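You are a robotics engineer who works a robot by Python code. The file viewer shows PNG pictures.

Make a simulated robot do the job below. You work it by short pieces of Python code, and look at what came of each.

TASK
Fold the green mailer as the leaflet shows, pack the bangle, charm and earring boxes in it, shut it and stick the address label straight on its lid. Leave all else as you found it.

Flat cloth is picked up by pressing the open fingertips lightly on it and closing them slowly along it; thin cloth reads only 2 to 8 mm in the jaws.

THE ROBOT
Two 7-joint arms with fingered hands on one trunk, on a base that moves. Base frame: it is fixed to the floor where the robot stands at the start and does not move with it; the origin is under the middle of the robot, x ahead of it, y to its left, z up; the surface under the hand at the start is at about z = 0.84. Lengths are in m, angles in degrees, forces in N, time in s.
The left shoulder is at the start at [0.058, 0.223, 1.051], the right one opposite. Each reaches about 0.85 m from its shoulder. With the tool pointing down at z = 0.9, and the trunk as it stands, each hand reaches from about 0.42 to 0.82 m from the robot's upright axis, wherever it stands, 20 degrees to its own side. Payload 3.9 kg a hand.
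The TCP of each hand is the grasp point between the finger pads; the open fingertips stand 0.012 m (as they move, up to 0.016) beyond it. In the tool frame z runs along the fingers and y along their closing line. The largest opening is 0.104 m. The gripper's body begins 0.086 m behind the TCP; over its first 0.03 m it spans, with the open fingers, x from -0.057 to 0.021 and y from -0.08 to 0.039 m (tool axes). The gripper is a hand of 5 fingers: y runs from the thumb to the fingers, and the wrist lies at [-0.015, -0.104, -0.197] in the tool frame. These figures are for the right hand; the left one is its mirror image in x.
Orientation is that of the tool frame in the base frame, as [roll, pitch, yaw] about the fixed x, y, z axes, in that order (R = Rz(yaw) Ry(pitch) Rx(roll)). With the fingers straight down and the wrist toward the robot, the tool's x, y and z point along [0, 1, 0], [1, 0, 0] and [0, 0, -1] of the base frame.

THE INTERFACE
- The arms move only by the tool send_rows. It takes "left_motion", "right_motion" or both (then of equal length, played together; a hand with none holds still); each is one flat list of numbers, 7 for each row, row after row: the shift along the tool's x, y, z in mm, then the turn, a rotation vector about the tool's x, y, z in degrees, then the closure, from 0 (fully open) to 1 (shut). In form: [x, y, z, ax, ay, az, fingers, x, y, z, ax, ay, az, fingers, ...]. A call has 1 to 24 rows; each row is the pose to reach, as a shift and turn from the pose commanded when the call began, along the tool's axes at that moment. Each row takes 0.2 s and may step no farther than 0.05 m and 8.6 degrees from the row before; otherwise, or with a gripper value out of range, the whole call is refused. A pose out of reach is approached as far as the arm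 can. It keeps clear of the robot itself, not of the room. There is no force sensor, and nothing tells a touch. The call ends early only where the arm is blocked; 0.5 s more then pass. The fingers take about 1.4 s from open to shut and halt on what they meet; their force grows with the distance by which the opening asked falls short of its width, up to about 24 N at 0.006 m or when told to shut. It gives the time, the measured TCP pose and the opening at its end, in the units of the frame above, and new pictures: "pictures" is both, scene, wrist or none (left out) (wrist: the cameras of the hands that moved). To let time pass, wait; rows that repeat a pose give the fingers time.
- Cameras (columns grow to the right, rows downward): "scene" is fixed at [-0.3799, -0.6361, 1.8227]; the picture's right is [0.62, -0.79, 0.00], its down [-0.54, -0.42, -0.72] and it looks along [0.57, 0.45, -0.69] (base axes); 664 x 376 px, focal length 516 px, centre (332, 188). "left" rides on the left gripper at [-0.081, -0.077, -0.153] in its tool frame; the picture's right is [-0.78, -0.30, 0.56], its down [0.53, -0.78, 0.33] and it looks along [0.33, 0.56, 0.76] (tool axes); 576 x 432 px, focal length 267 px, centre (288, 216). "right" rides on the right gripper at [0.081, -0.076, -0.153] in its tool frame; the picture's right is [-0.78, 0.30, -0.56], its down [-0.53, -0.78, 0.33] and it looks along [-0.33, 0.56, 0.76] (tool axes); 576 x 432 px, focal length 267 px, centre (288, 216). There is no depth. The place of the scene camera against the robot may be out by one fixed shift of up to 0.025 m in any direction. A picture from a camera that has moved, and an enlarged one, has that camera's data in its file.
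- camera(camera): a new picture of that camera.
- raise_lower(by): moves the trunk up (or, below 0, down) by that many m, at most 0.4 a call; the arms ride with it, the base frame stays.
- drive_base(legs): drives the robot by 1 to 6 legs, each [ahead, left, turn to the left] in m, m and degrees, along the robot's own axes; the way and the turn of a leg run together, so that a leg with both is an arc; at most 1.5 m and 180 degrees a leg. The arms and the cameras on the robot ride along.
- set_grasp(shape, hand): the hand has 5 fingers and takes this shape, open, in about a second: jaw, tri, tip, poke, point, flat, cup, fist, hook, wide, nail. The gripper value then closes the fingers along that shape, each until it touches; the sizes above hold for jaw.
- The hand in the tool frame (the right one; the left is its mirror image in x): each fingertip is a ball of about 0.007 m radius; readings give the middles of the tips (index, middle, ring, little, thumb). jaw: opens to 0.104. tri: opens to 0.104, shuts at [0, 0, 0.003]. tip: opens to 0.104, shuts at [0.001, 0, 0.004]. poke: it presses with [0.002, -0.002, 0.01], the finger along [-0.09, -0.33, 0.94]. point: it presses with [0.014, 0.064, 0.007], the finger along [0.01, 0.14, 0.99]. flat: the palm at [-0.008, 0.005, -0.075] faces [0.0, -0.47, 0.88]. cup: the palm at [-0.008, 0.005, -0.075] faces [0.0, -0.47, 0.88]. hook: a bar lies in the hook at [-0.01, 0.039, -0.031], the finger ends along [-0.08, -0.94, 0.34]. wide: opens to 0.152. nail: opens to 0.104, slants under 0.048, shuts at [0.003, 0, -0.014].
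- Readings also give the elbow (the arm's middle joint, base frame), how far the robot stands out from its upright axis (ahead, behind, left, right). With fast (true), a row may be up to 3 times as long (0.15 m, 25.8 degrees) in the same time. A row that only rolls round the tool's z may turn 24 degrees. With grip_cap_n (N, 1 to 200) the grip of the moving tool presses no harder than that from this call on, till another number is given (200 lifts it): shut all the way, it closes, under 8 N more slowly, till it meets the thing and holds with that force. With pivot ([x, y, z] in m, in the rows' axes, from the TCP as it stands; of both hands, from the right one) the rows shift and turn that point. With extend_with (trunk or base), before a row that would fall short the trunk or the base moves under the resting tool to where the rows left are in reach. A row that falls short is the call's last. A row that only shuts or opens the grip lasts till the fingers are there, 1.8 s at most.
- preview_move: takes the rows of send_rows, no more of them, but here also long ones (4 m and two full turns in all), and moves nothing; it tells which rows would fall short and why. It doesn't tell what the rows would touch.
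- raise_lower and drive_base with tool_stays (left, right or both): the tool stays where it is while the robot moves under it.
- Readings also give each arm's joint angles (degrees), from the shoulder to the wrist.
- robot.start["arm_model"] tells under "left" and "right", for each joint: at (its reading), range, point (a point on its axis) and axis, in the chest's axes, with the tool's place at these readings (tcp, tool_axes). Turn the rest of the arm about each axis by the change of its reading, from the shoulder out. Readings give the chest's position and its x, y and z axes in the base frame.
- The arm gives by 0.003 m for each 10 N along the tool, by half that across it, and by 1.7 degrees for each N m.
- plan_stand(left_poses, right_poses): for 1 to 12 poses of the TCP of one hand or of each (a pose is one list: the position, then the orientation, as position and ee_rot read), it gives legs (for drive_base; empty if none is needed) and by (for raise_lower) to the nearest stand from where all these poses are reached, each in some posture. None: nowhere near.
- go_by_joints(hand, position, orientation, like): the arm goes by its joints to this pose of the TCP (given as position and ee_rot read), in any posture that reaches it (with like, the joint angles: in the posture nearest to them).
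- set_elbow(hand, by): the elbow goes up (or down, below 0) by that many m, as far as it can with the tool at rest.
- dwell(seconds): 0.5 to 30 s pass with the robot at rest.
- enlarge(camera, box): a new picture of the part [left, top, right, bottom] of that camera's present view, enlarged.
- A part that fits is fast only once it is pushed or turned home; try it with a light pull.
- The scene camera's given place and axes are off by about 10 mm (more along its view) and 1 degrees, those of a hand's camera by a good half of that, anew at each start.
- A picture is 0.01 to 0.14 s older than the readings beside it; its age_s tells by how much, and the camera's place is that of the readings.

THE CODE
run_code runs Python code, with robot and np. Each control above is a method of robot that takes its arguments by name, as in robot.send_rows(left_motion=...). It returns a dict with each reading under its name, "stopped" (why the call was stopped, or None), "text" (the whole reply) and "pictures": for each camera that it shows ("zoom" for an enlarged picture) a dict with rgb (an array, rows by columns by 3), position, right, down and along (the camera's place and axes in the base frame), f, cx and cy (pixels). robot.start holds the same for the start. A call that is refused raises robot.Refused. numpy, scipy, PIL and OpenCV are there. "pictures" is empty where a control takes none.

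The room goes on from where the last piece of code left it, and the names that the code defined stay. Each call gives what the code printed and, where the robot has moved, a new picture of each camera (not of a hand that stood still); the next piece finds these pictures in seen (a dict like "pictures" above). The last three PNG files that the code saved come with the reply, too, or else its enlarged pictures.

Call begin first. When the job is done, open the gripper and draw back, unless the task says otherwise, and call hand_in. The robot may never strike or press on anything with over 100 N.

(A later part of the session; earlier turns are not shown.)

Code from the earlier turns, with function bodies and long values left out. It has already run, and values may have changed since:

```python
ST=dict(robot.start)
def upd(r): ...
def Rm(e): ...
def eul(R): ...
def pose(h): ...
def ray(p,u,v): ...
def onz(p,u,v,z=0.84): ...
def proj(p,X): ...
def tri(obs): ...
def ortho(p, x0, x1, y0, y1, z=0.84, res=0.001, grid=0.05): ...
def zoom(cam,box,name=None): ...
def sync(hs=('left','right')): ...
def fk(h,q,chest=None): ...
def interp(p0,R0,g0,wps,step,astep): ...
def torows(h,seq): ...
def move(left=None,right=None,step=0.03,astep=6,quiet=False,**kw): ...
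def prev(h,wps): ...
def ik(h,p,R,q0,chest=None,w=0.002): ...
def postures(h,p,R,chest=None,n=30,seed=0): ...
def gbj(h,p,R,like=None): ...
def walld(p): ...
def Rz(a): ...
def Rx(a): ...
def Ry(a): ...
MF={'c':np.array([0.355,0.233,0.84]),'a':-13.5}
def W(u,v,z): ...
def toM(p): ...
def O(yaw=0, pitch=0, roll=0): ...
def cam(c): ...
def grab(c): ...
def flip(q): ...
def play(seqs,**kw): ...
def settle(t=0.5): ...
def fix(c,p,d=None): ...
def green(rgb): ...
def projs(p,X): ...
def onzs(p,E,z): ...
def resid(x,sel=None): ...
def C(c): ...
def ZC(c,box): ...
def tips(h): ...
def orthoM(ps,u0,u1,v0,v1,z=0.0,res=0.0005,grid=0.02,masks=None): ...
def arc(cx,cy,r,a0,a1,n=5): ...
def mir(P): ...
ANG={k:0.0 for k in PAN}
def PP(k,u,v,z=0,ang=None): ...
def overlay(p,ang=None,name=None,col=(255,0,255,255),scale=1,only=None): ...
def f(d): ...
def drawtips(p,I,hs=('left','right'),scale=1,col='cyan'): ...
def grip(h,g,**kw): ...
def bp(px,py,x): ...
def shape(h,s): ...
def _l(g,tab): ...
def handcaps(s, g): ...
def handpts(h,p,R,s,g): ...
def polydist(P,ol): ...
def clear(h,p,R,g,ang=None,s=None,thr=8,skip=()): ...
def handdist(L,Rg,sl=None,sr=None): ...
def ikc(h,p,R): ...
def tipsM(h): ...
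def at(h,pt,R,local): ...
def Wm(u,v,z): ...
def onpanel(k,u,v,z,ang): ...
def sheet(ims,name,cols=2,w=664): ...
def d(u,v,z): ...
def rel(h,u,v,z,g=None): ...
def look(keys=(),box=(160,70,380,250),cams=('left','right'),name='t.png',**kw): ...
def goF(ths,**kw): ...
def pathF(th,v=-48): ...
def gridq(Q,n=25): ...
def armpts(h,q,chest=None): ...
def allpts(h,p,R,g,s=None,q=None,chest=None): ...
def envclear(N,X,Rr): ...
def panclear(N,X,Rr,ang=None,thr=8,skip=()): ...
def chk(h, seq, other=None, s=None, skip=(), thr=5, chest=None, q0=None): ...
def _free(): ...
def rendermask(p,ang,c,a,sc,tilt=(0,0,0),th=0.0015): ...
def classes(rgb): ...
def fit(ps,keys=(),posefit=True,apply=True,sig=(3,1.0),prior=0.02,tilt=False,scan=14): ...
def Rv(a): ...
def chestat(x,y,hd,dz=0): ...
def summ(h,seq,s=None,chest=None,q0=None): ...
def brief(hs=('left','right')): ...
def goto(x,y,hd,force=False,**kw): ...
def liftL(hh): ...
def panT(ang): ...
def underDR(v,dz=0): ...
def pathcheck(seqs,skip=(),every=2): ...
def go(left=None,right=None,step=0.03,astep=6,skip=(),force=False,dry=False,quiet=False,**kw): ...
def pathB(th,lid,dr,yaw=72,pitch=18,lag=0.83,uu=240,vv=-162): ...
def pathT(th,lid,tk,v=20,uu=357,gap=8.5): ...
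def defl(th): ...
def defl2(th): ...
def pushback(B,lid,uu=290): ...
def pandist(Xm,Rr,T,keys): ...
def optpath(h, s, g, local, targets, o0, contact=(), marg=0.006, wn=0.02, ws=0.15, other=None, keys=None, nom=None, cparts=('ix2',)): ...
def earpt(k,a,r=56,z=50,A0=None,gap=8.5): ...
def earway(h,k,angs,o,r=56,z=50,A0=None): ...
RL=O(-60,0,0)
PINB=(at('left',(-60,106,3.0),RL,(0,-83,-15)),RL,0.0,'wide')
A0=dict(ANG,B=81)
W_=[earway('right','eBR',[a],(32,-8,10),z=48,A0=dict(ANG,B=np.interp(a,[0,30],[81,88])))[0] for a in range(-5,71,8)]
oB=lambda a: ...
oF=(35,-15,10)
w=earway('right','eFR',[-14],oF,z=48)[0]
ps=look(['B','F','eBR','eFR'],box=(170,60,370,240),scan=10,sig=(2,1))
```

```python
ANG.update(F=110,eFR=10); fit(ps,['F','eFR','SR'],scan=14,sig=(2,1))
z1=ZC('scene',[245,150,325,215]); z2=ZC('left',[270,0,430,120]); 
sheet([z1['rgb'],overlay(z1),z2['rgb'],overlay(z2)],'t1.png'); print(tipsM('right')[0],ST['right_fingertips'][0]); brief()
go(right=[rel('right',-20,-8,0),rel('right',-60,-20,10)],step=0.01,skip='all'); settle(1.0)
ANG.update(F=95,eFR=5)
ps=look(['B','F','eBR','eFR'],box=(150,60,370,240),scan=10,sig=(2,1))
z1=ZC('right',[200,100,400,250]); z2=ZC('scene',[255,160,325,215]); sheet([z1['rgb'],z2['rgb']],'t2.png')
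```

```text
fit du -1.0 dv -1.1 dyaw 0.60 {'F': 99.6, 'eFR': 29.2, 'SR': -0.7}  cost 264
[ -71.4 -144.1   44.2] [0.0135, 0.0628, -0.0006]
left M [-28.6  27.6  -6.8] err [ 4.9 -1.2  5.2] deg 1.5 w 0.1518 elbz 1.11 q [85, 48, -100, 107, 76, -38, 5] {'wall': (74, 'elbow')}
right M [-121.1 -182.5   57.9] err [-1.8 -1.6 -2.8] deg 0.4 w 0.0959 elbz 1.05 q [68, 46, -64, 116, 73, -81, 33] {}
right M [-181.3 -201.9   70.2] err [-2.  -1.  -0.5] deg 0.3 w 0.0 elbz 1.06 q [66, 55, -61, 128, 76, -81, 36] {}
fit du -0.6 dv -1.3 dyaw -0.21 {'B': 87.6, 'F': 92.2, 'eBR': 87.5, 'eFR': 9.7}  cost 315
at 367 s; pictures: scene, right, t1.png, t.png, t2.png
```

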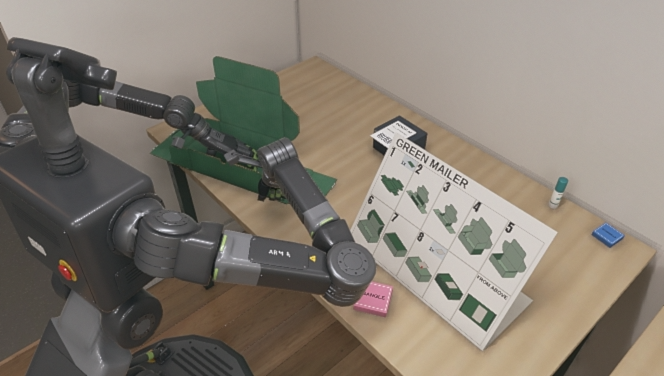

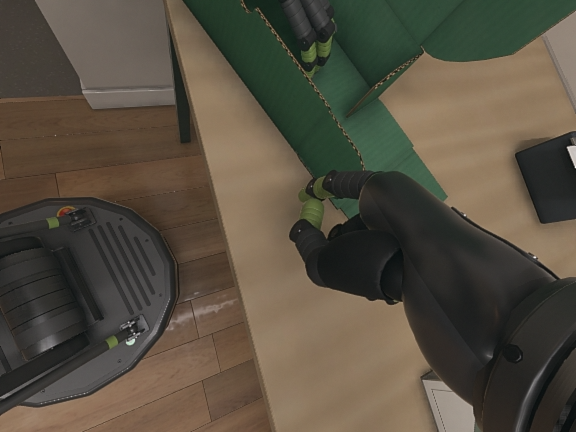

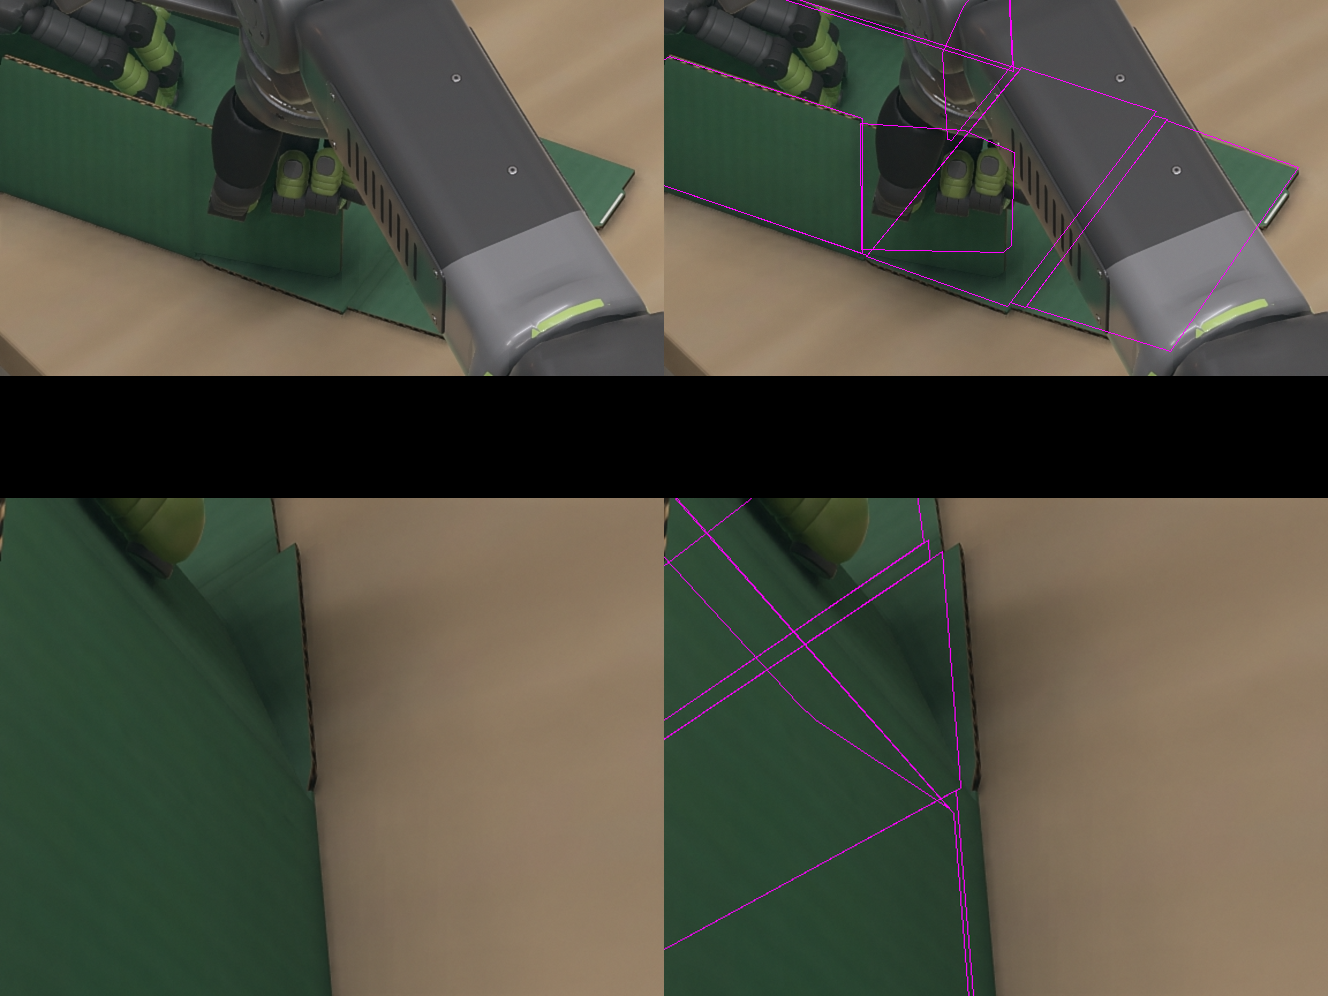

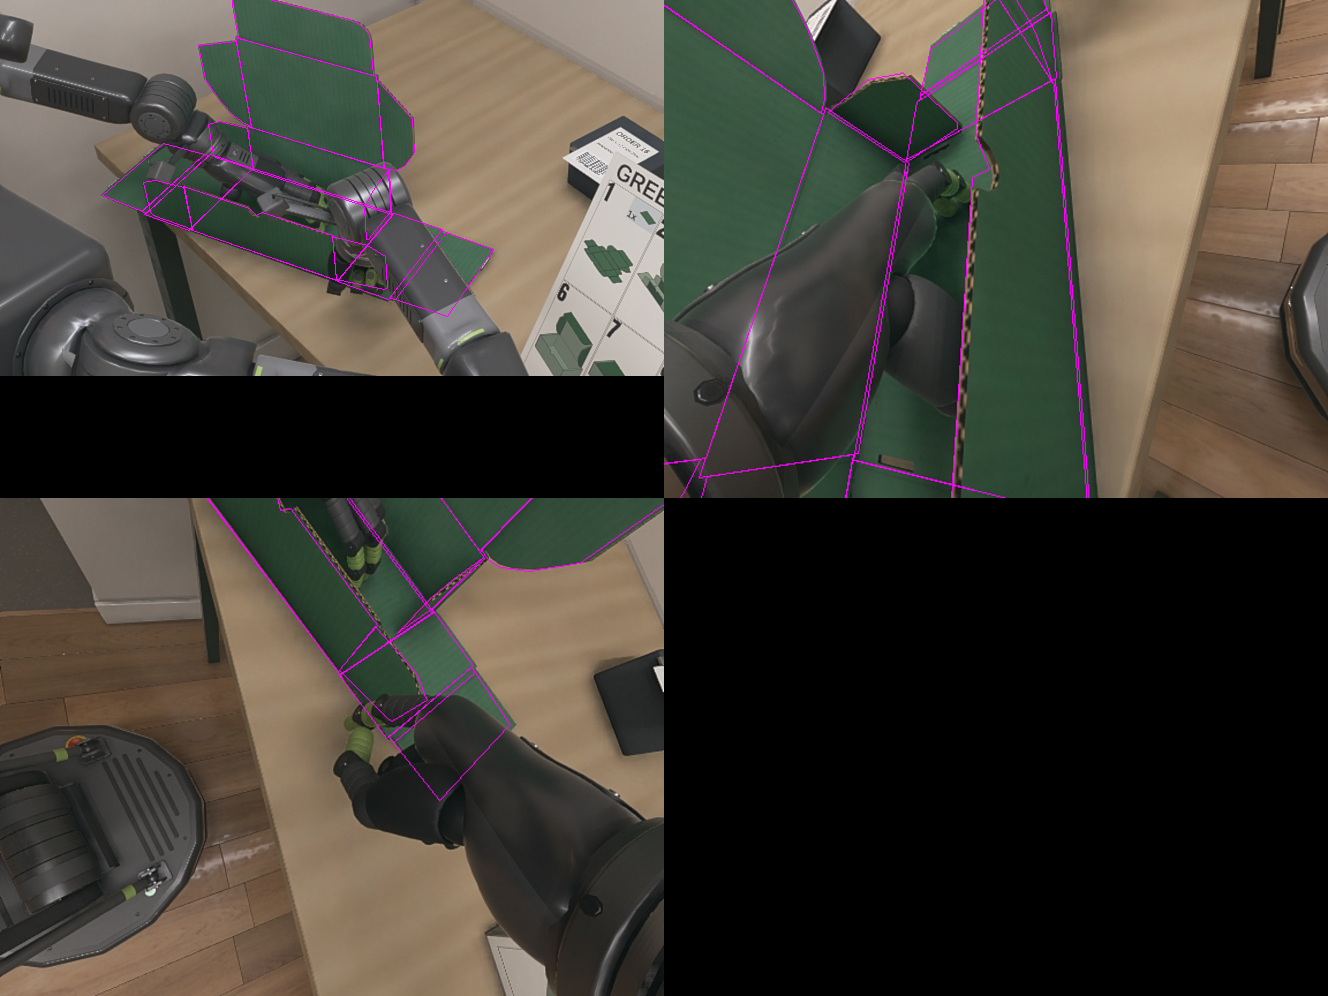

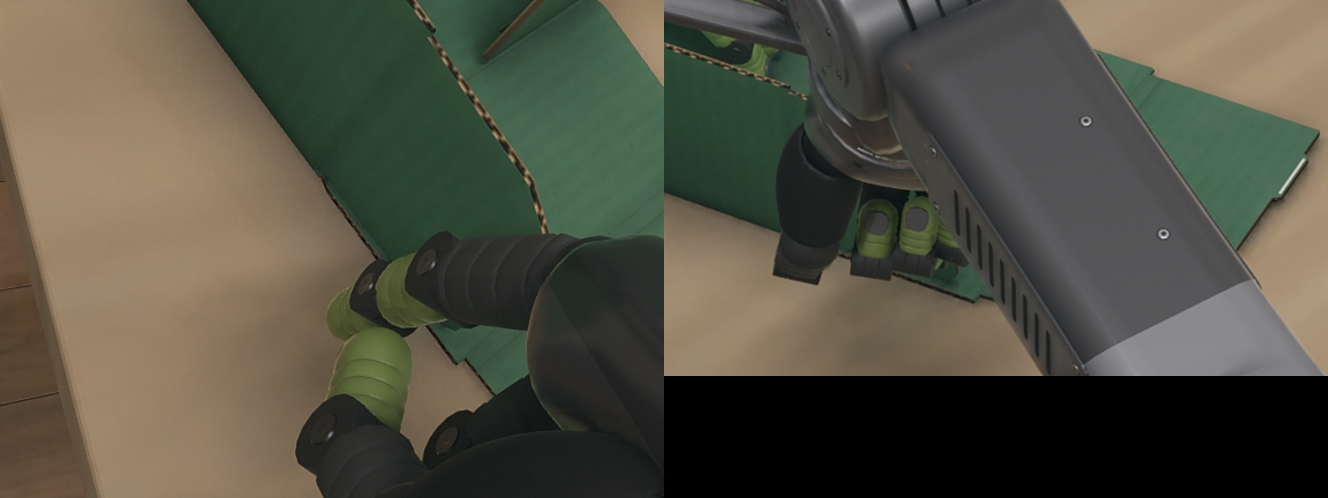

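```python
RL=O(-60,-2.0,0); PINB=(at('left',(-58,100,4.0),RL,(0,-83,-15)),RL,0.0,'wide')
A0=dict(ANG,F=89)
chk('left',[('pin',PINB[0],RL,0,A0)],s='wide',skip=('base',),thr=12)
ob=allpts('left',PINB[0],RL,0,'wide')
EA=[-5,10,30,50,70,90,110,131]
x=optpath('right','point',0,(-14,63,0),[earpt('eFR',a,r=60,z=zz,A0=A0) for a,zz in zip(EA,(22,22,22,24,28,32,35,35))],(40,-10,10),contact=('eFR',),cparts=('ix2',),nom=(40,-5,10),other=ob)
```

```text
pin [-17, 29, -14] {'F': ('th2', 10, 'in'), 'B': ('f42', 6, 'in'), 'SL': ('th2', 12, 'in')} {'table': (-7, 'ix2')} other (174, 'ix0', 'ix2') q [85, 45, -100, 106, 69, -42, 18] 
opt [[42, 7, 2], [42, 6, 3], [43, 5, 4], [43, 5, 6], [44, 4, 7], [45, 4, 7], [45, 3, 8], [46, 3, 9]] worst [0.1 0.  0.  0.  0.  0.  0.  0. ]
at 367 s; pictures: none, as the robot has not moved
```

```python
go(left=[rel('left',0,0,14),(PINB[0]+d(0,0,16),RL,0)],step=0.008,skip='all',quiet=True); settle(); f0=np.array(ST['left_fingertips'])
go(left=PINB,step=0.004,skip='all'); settle(); print(tipsM('left'),np.round((np.array(ST['left_fingertips'])-f0)*1000,1))
oF=lambda a:(np.interp(a,[0,130],[42,47]),4,np.interp(a,[0,130],[3,9]))
zF=lambda a:np.interp(a,[30,110],[22,35])
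def eF(h,k,angs,sg=1,A0=None): return [earway(h,k,[a],np.array(oF(a))*[sg,1,sg],r=60,z=zF(a),A0=A0)[0] for a in angs]
w=eF('right','eFR',[-8])[0]
go(right=[(w[0]+d(-10,0,20),w[1],0),w],step=0.015,skip=('eFR',))
go(right=eF('right','eFR',range(0,61,6)),step=0.01,skip='all',quiet=True); settle()
ANG['eFR']=58
ps=look(['B','F','eBR','eFR'],box=(170,60,370,240),scan=10,sig=(2,1)); print(ST['right_fingertips'][0])
```

```text
near {('left', 'table'): (-7, 'ix2', 3)}
left M [-13.8  29.2  -6.7] err [3.  0.6 7.2] deg 1.8 w 0.1522 elbz 1.10 q [85, 46, -99, 106, 69, -41, 18] {'wall': (79, 'elbow')}
[[ 22.7 -46.3   8.9]
 [ 37.1 -38.7   8.2]
 [ 51.9 -28.7  11.2]
 [ 64.  -14.9  31.1]
 [-55.8 101.4   9.7]] [[ 0.3  2.1 -0.5]
 [-0.1  1.6 -1.8]
 [ 0.   0.   0. ]
 [ 0.4 -0.1  0.5]
 [ 0.   0.   0. ]]
right M [-132.1 -226.3   14.6] err [-1.9  1.8 -2.9] deg 0.1 w 0.0 elbz 1.04 q [53, 63, -61, 122, 72, -51, 2] {}
fit du -0.6 dv -1.2 dyaw 0.10 {'B': 87.6, 'F': 90.6, 'eBR': 89.9, 'eFR': 63.1}  cost 282
[0.0138, 0.0633, -0.0016]
at 377 s; pictures: scene, right, left, t.png
```

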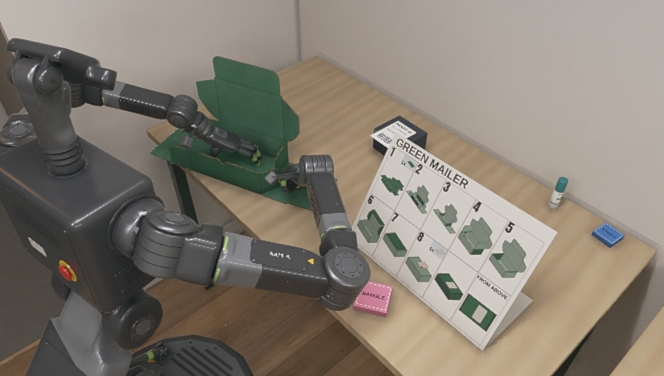

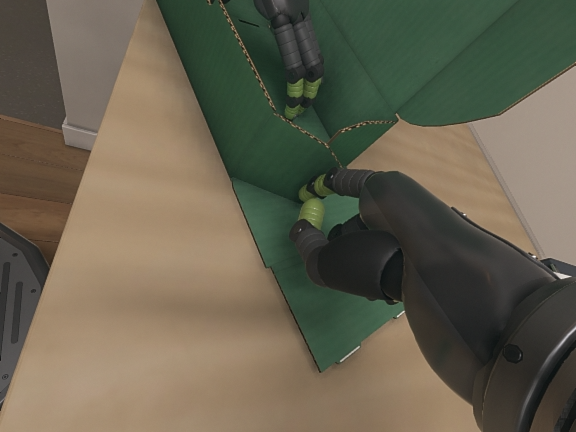

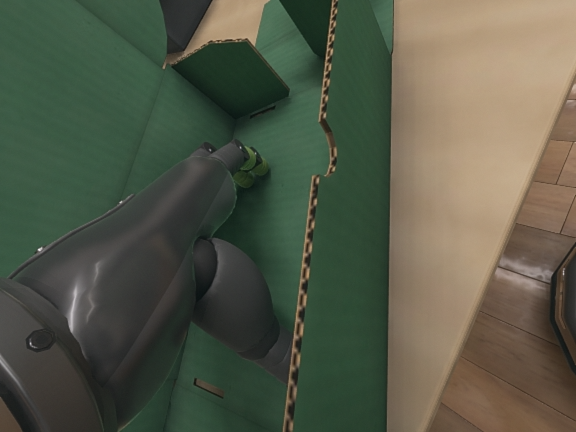

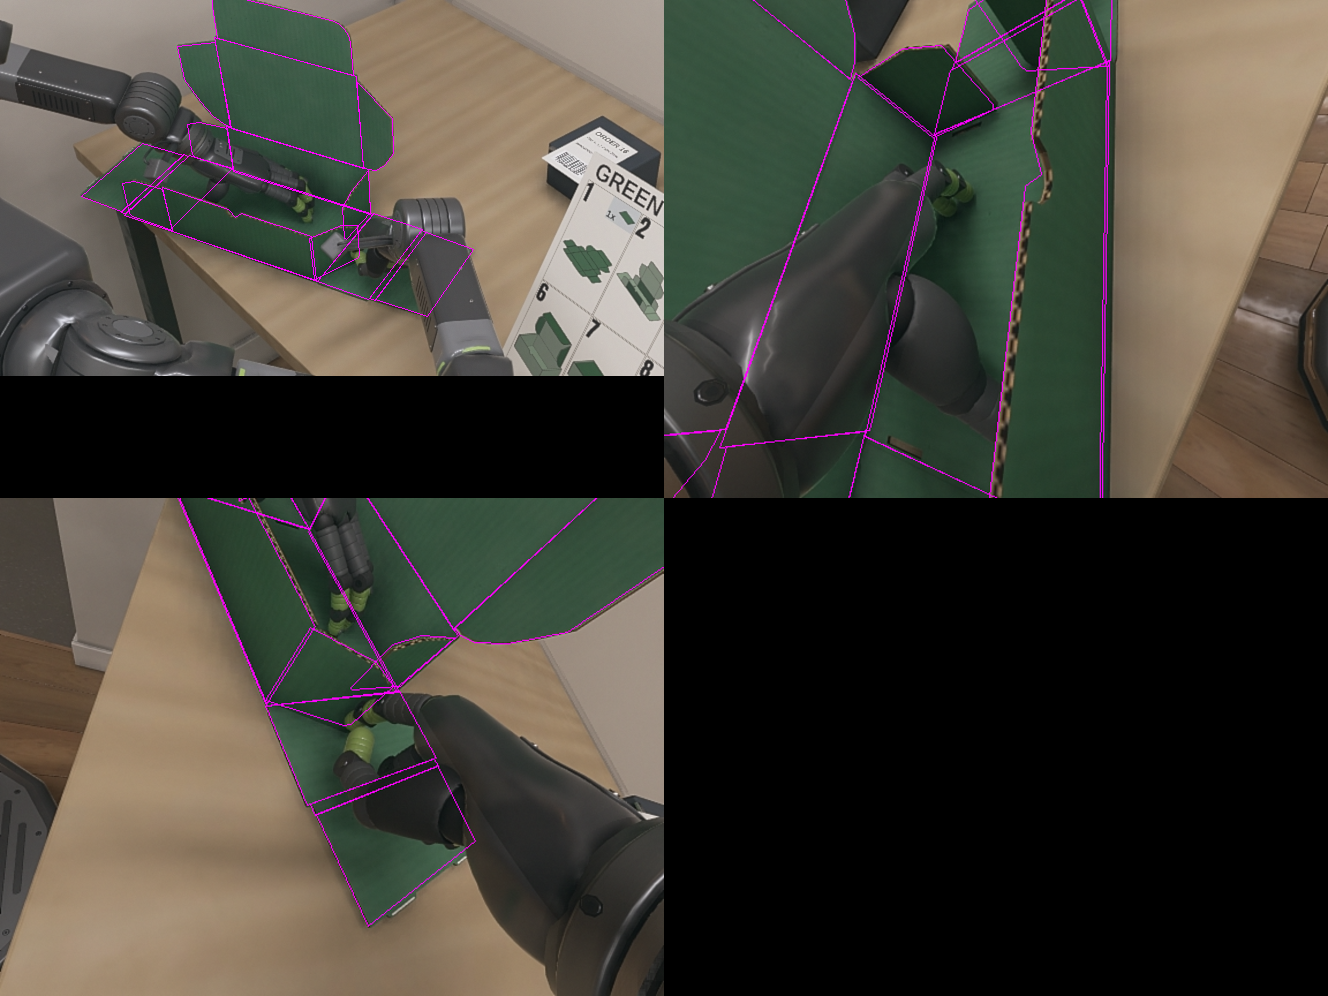

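```python
go(right=eF('right','eFR',list(range(66,127,6))+[129]),step=0.01,skip=('eFR',),quiet=True); settle(0.7)
go(right=eF('right','eFR',range(122,59,-8)),step=0.015,skip='all',quiet=True); ANG['eFR']=91
go(right=[rel('right',0,-25,30),rel('right',-10,-30,120)],step=0.02,skip='all'); settle(0.7)
ps=look(['B','F','eBR','eFR'],box=(170,60,370,240),scan=10,sig=(2,1))
```

```text
right M [ -72.7 -231.9  138.7] err [-2.4  1.7 -2.8] deg 0.3 w 0.0 elbz 1.08 q [71, 54, -56, 108, 91, -68, -4] {}
fit du -0.1 dv -1.3 dyaw -0.26 {'B': 87.7, 'F': 86.5, 'eBR': 93.4, 'eFR': 89.1}  cost 273
at 385 s; pictures: scene, right, t.png
```

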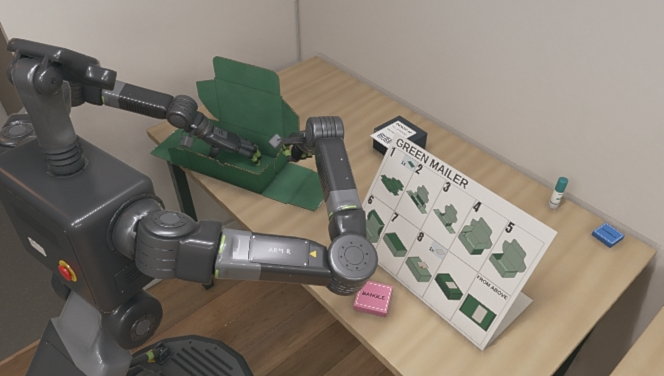

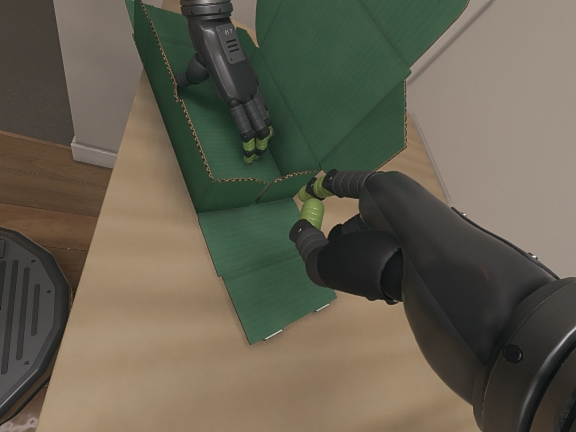

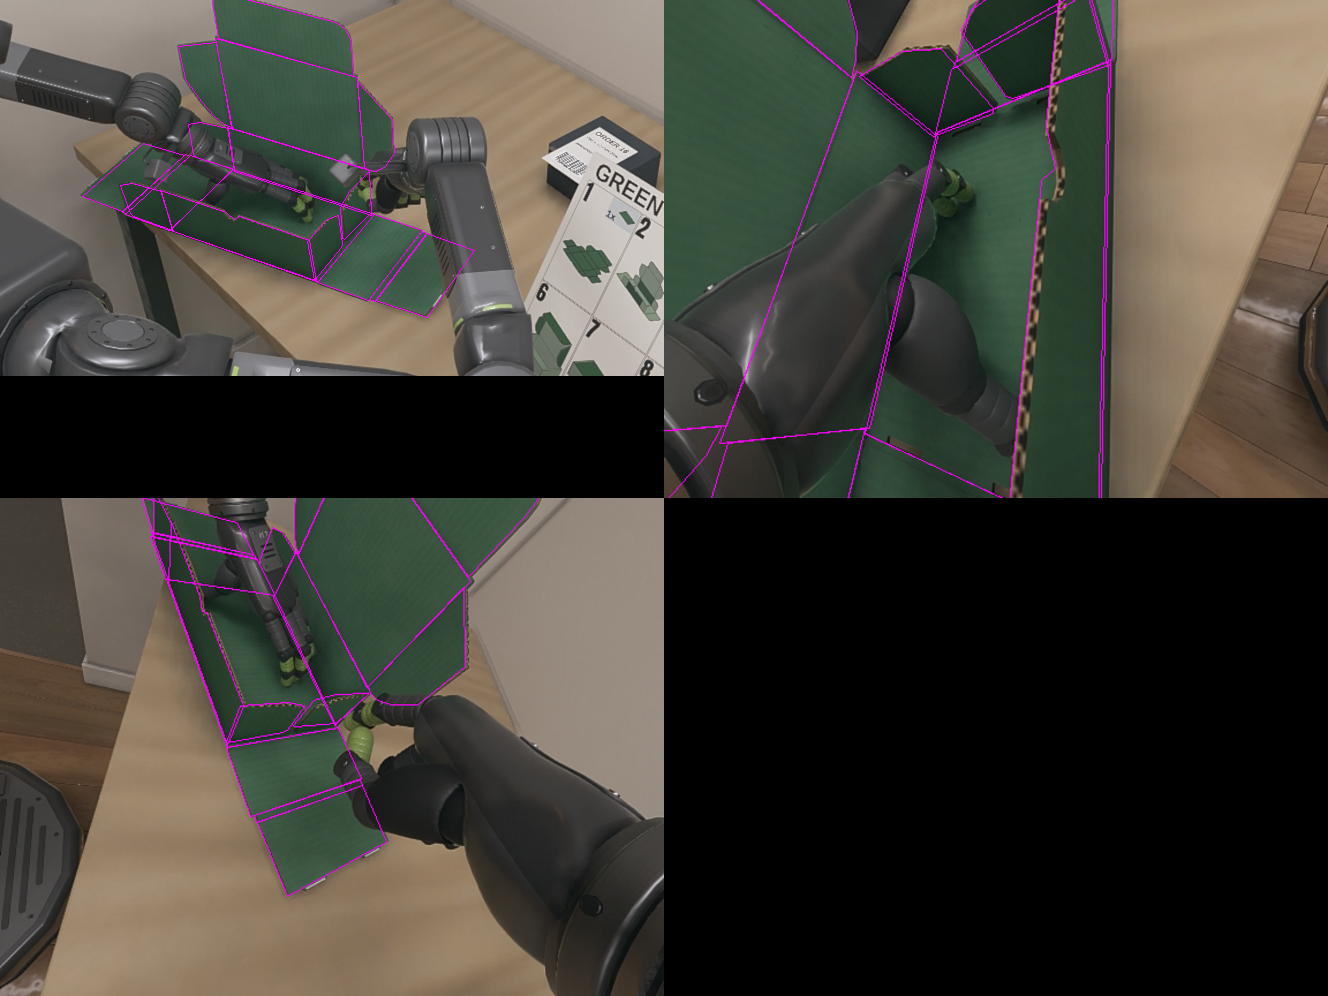

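```python
print(MF)
RR=O(60,-2.0,0); PINR=(at('right',(-58,-96,4.0),RR,(0,-83,-15)),RR,0.0,'wide')
oBL=lambda a:(-32,np.interp(a,[80,125],[-8,0]),-np.interp(a,[80,125],[10,15]))
def leftear_seq():
    A1=dict(ANG,DL=0)
    return [(a,*w) for a,w in zip((-10,30,70,131),earway('left','eBL',(-10,30,70,131),oBL,z=40,r=58,A0=A1))]+[(a,*w) for a,w in zip((-10,30,70,130),eF('left','eFL',(-10,30,70,130),sg=-1,A0=dict(A1,eBL=90)))]
for b in ((-0.14,0.17,2),(-0.2,0.12,12),(-0.18,0.05,20),(-0.22,0.08,15),(-0.15,0.0,25)):
    ch=chestat(*b)
    print(b,summ('left',leftear_seq(),s='point',chest=ch,q0=[90,50,-90,100,75,-55,20]),summ('right',[('pin',PINR[0],RR,0,None)],s='wide',chest=ch,q0=[90,40,-95,100,80,-45,10]))
```

```text
{'c': array([0.3522, 0.2696, 0.8432]), 'a': np.float64(11.913285600577458)}
(-0.14, 0.17, 2) ('err 0 margin 7 j6min 32', {'wall': 36}) ('err 0 margin 42 j6min 45', {'leaf': 141})
(-0.2, 0.12, 12) ('err 0 margin 30 j6min 39', {'wall': 131}) ('err 0 margin 44 j6min 45', {'leaf': 154})
(-0.18, 0.05, 20) ('err 0 margin 34 j6min 46', {'wall': 131}) ('err 0 margin 45 j6min 44', {'leaf': 110})
(-0.22, 0.08, 15) ('err 0 margin 32 j6min 44', {'wall': 131}) ('err 0 margin 40 j6min 46', {'leaf': 160})
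(-0.15, 0.0, 25) ('err 0 margin 9 j6min 53', {'wall': 131}) ('err 0 margin 44 j6min 45', {'leaf': 71})
at 385 s; pictures: none, as the robot has not moved
```

```python
go(left=[rel('left',0,0,20),rel('left',0,0,125)],step=0.015,skip='all',quiet=True)
go(left=(Wm(-110,90,170),O(-25,0,0),0),right=(Wm(-110,-170,170),O(20,0,0),0))
goto(-0.2,0.11,12); brief()
shape('left','point'); shape('right','wide')
ps=look(['B','F','eBR','eFR','lid'],box=(130,30,370,240),scan=4,sig=(2,1))
```

```text
left M [-109.6   90.9  168.5] err [ 0.4  0.9 -1.5] deg 0.3 w 0.1518 elbz 1.20 q [108, 58, -92, 139, 69, -77, 70] {'wall': (48, 'elbow')}
right M [-110.9 -171.4  169.4] err [-0.9 -1.4 -0.6] deg 0.2 w 0.0 elbz 1.10 q [80, 46, -62, 127, 67, -85, 46] {}
base [-0.1984, 0.1139, 12.2] None
left M [-199.9  112.5  168.2] err [0. 0. 0.] deg 0.0 w 0.1518 elbz 1.20 q [108, 57, -92, 139, 69, -77, 70] {}
right M [-156.3 -144.5  169.2] err [0. 0. 0.] deg 0.0 w 0.0 elbz 1.10 q [80, 46, -62, 127, 67, -85, 46] {}
fit du 3.1 dv 1.1 dyaw -0.50 {'B': 87.8, 'F': 87.7, 'eBR': 91.4, 'eFR': 86.5, 'lid': 3.0}  cost 221
at 394 s; pictures: scene, right, left, t.png
```

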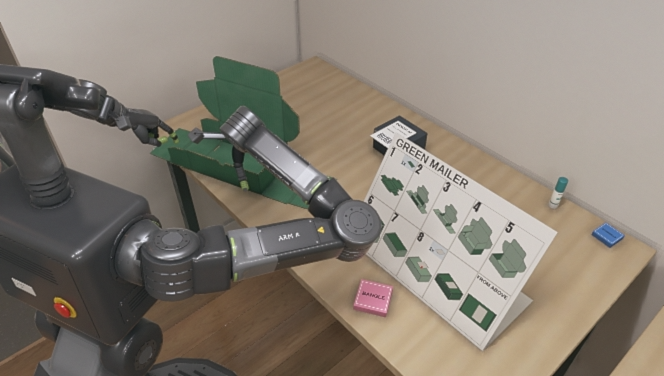

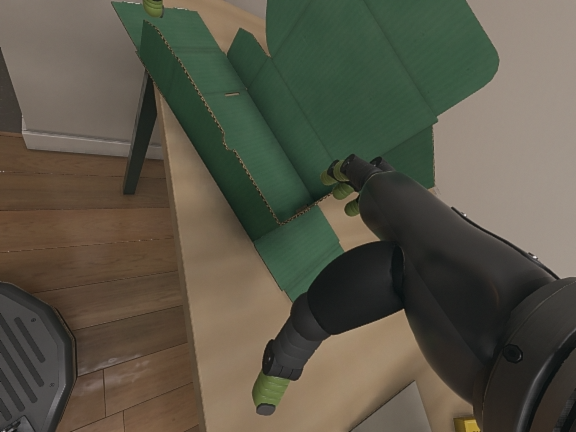

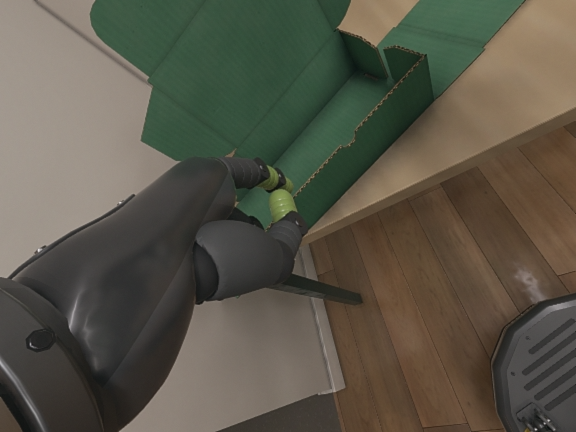

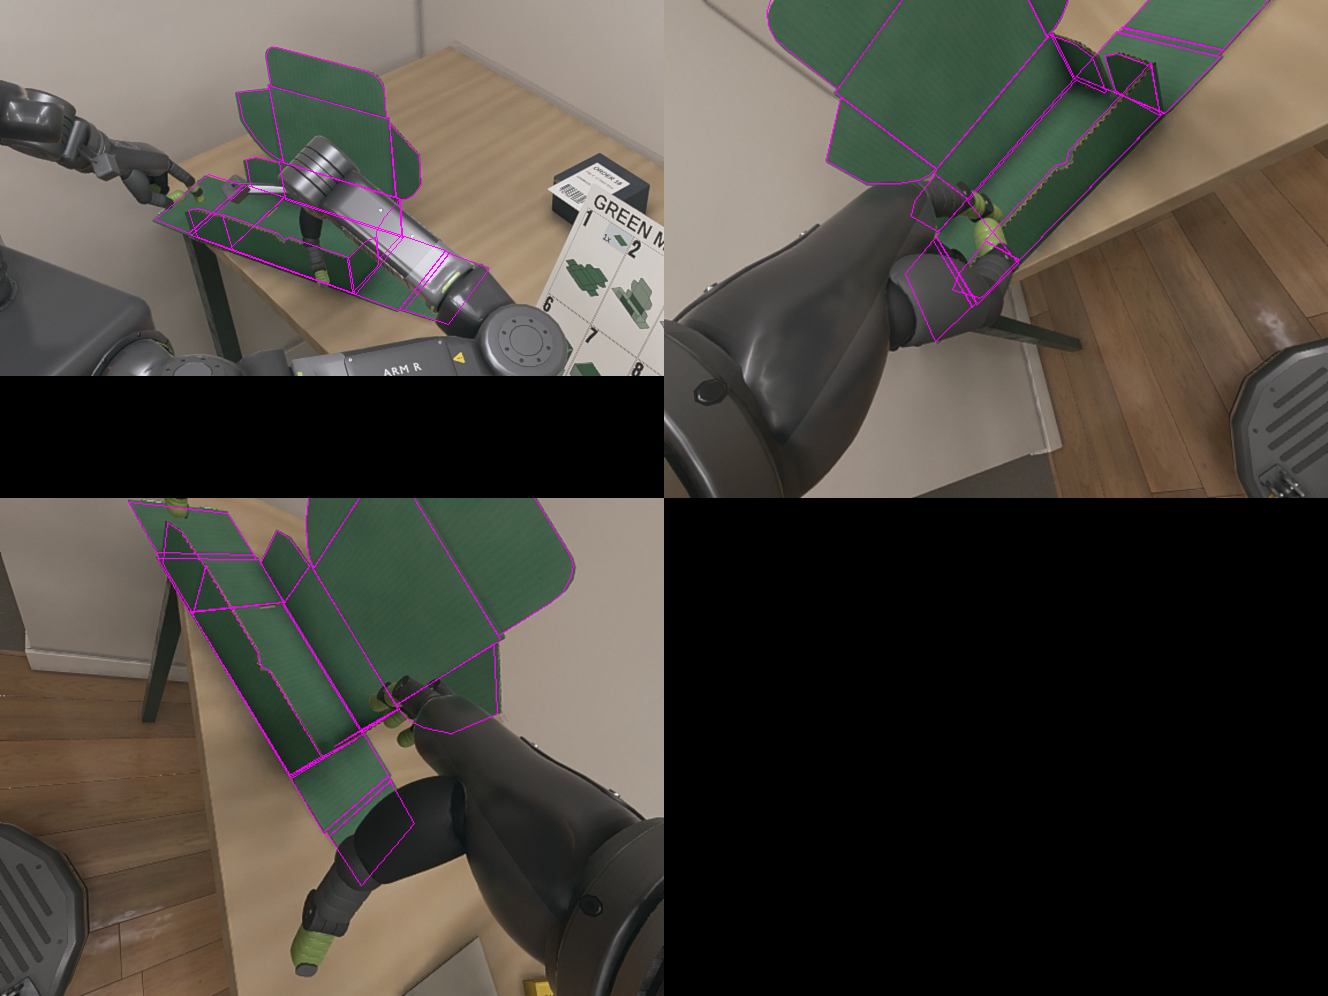

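```python
RR=O(60,-1.8,0); PINR=(at('right',(-58,-96,4.5),RR,(0,-83,-15)),RR,0.0,'wide')
go(left=(Wm(-60,200,130),O(-30,-5,-8),0),right=(PINR[0]+d(0,0,125),RR,0))
go(right=(PINR[0]+d(0,0,22),RR,0),step=0.015,quiet=True); go(right=PINR,step=0.005,skip='all'); settle(); print(tipsM('right'))
AA=(-12,0,20,40,70,100,131)
chk('left',[(a,*w) for a,w in zip(AA,earway('left','eBL',AA,oBL,z=40,r=58))],thr=8)
```

```text
left M [-60.  197.7 132.2] err [ 0.  -2.3  2.2] deg 0.1 w 0.0957 elbz 1.17 q [99, 58, -92, 97, 95, -59, 11] {}
right M [-19.2 -26.6 112. ] err [-2.4 -2.   0.1] deg 0.1 w 0.1512 elbz 1.08 q [80, 19, -66, 79, 76, -70, -5] {}
near {('right', 'table'): (-7, 'ix2', 4)}
right M [-16.5 -24.1  -7.4] err [0.3 0.5 5.7] deg 1.3 w 0.1516 elbz 1.02 q [69, 18, -70, 75, 70, -58, -10] {}
[[ 19.   50.6   6.2]
 [ 33.7  43.5   5.8]
 [ 49.9  34.3   9.6]
 [ 63.   20.7  30.2]
 [-58.1 -96.8   8.1]]
-12 [53, 217, 46] {'eBL': ('ix1', -1, 'out')} {} other (136, 'ix2', 'f22') q [87, 37, -87, 53, 105, -61, -18] 
0 [41, 220, 46] {'eBL': ('ix1', 0, 'out')} {} other (134, 'ix2', 'ix2') q [87, 40, -88, 58, 104, -60, -16] 
20 [21, 220, 47] {'eBL': ('ix2', 0, 'out')} {} other (125, 'ix2', 'ix2') q [87, 44, -89, 66, 102, -59, -12] 
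40 [2, 212, 47] {'eBL': ('ix2', 0, 'out')} {} other (113, 'ix2', 'ix2') q [87, 47, -89, 73, 100, -57, -7] 
70 [-19, 190, 48] {'eBL': ('ix2', 0, 'out')} {} other (89, 'ix2', 'ix1') q [88, 49, -91, 81, 97, -56, 0] 
100 [-26, 161, 44] {'eBL': ('ix2', 0, 'out')} {} other (61, 'ix2', 'ix1') q [86, 49, -90, 85, 96, -51, 4] 
131 [-17, 131, 38] {'eBL': ('ix2', 0, 'out')} {} other (35, 'ix2', 'ix1') q [83, 47, -89, 85, 96, -45, 4]
at 400 s; pictures: scene, right, left
```

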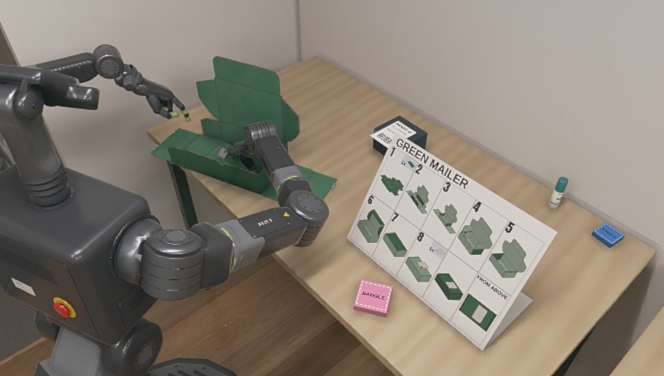

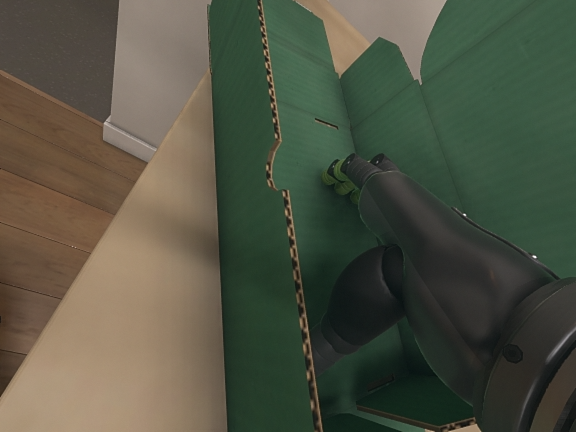

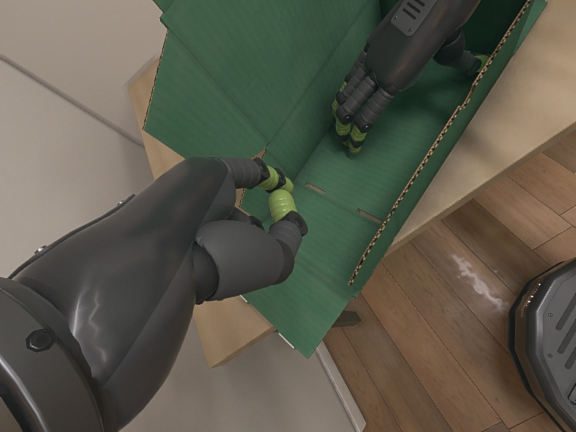

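```python
w=earway('left','eBL',[-12],oBL,z=40,r=58)[0]
go(left=[(w[0]+d(-20,45,50),w[1],0),(w[0]+d(0,38,0),w[1],0),w],step=0.02,skip=('eBL',))
go(left=earway('left','eBL',range(-4,62,7),oBL,z=40,r=58),step=0.01,skip='all',quiet=True); settle()
ANG['eBL']=58; ps=look(['B','F','eBL'],box=(130,30,370,240),scan=10,sig=(2,1))
```

```text
left M [ 51.5 216.   44.1] err [-1.5 -1.4 -1.4] deg 0.5 w 0.0957 elbz 1.12 q [86, 37, -88, 54, 105, -60, -17] {}
fit du 0.3 dv 0.4 dyaw 0.84 {'B': 90.7, 'F': 86.9, 'eBL': 59.0}  cost 267
at 406 s; pictures: scene, left, t.png
```

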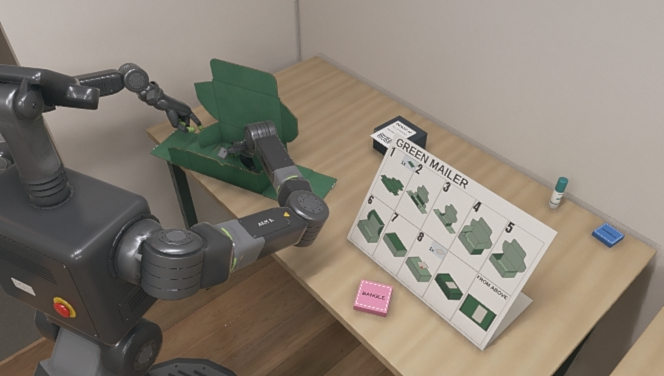

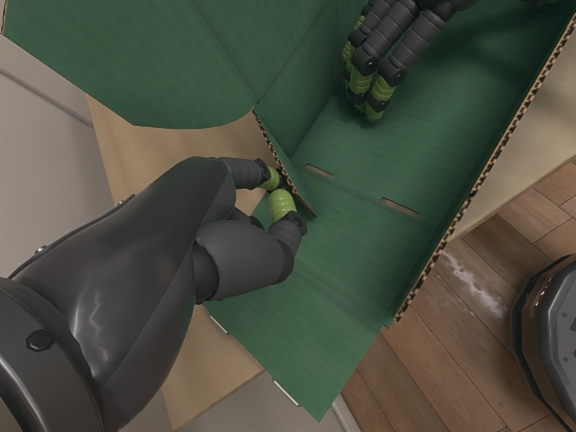

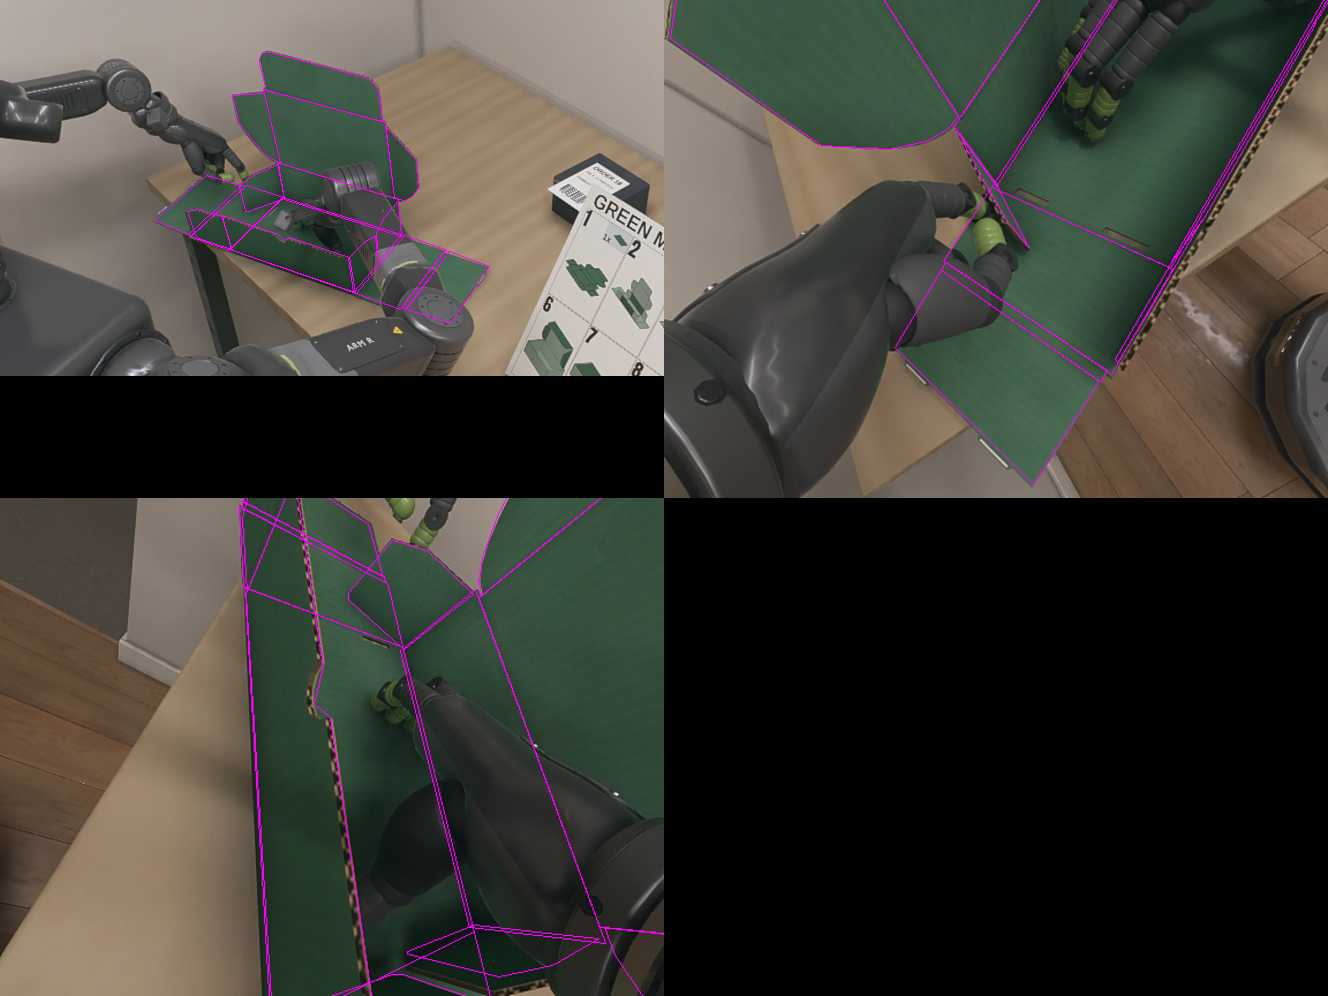

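```python
go(left=earway('left','eBL',list(range(66,128,7))+[130],oBL,z=40,r=58),step=0.012,skip='all',quiet=True); settle(0.7)
go(left=earway('left','eBL',range(124,65,-8),oBL,z=40,r=58),step=0.015,skip='all',quiet=True); ANG['eBL']=91
w=eF('left','eFL',[-10],sg=-1)[0]
go(left=[rel('left',0,10,65),(w[0]+d(-5,0,85),w[1],0),w],step=0.02,skip=('eFL',))
go(left=eF('left','eFL',range(0,61,6),sg=-1),step=0.01,skip='all',quiet=True); settle()
ANG['eFL']=60
ps=look(['B','F','eBL','eFL'],box=(130,30,370,240),scan=10,sig=(2,1))
```

```text
left M [-137.   226.2   15.2] err [-2.8 -1.3 -0.6] deg 0.3 w 0.096 elbz 1.13 q [84, 74, -98, 113, 87, -34, -5] {}
fit du 0.2 dv 0.3 dyaw 0.04 {'B': 87.6, 'F': 91.3, 'eBL': 89.4, 'eFL': 54.5}  cost 325
at 419 s; pictures: scene, left, t.png
```

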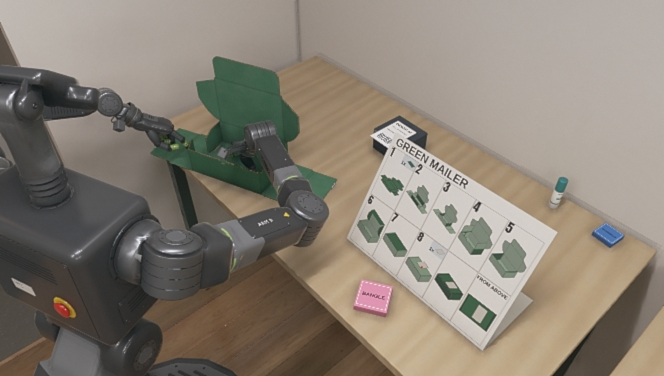

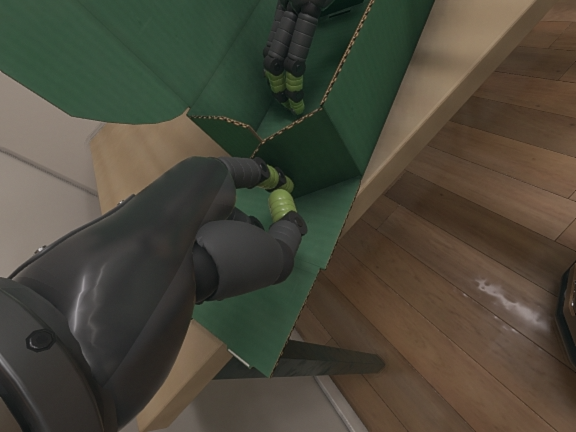

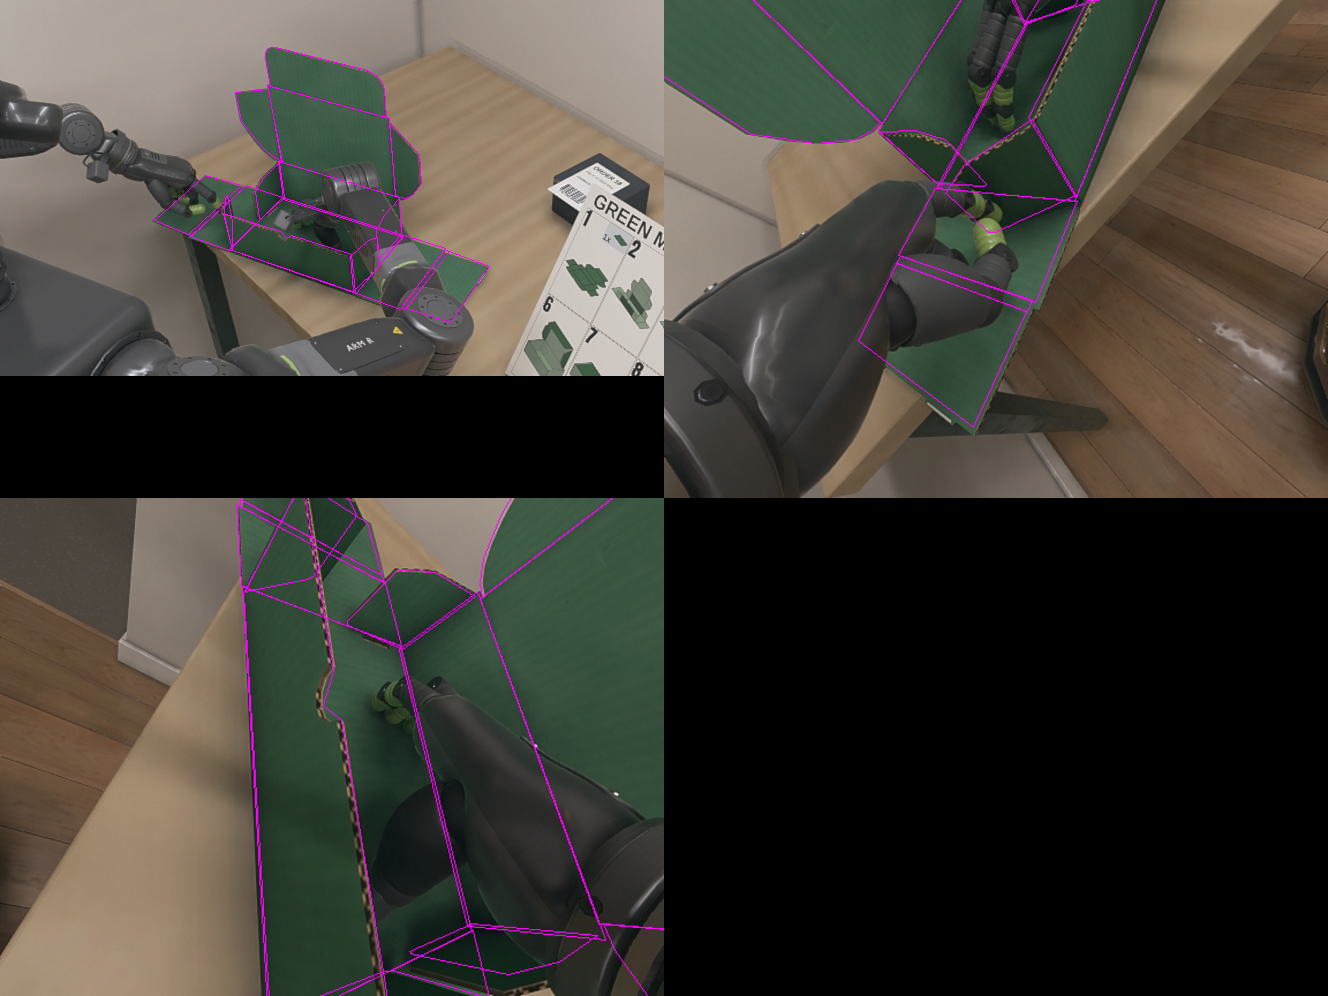

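```python
go(left=eF('left','eFL',list(range(66,127,6))+[132],sg=-1),step=0.01,skip=('eFL',),quiet=True); settle(0.7)
go(left=eF('left','eFL',range(122,59,-8),sg=-1),step=0.015,skip='all',quiet=True); ANG['eFL']=90
go(left=[rel('left',0,25,30),rel('left',-10,25,120)],step=0.02,skip='all'); settle(0.7)
ps=look(['B','F','eBL','eFL'],box=(130,30,370,240),scan=10,sig=(2,1))
```

```text
left M [-72.8 228.2 139.8] err [-2.8 -0.4 -1. ] deg 0.2 w 0.0961 elbz 1.15 q [95, 66, -88, 98, 107, -55, -16] {}
fit du 0.7 dv -0.1 dyaw -0.43 {'B': 87.7, 'F': 88.7, 'eBL': 89.4, 'eFL': 87.6}  cost 259
at 427 s; pictures: scene, left, t.png
```

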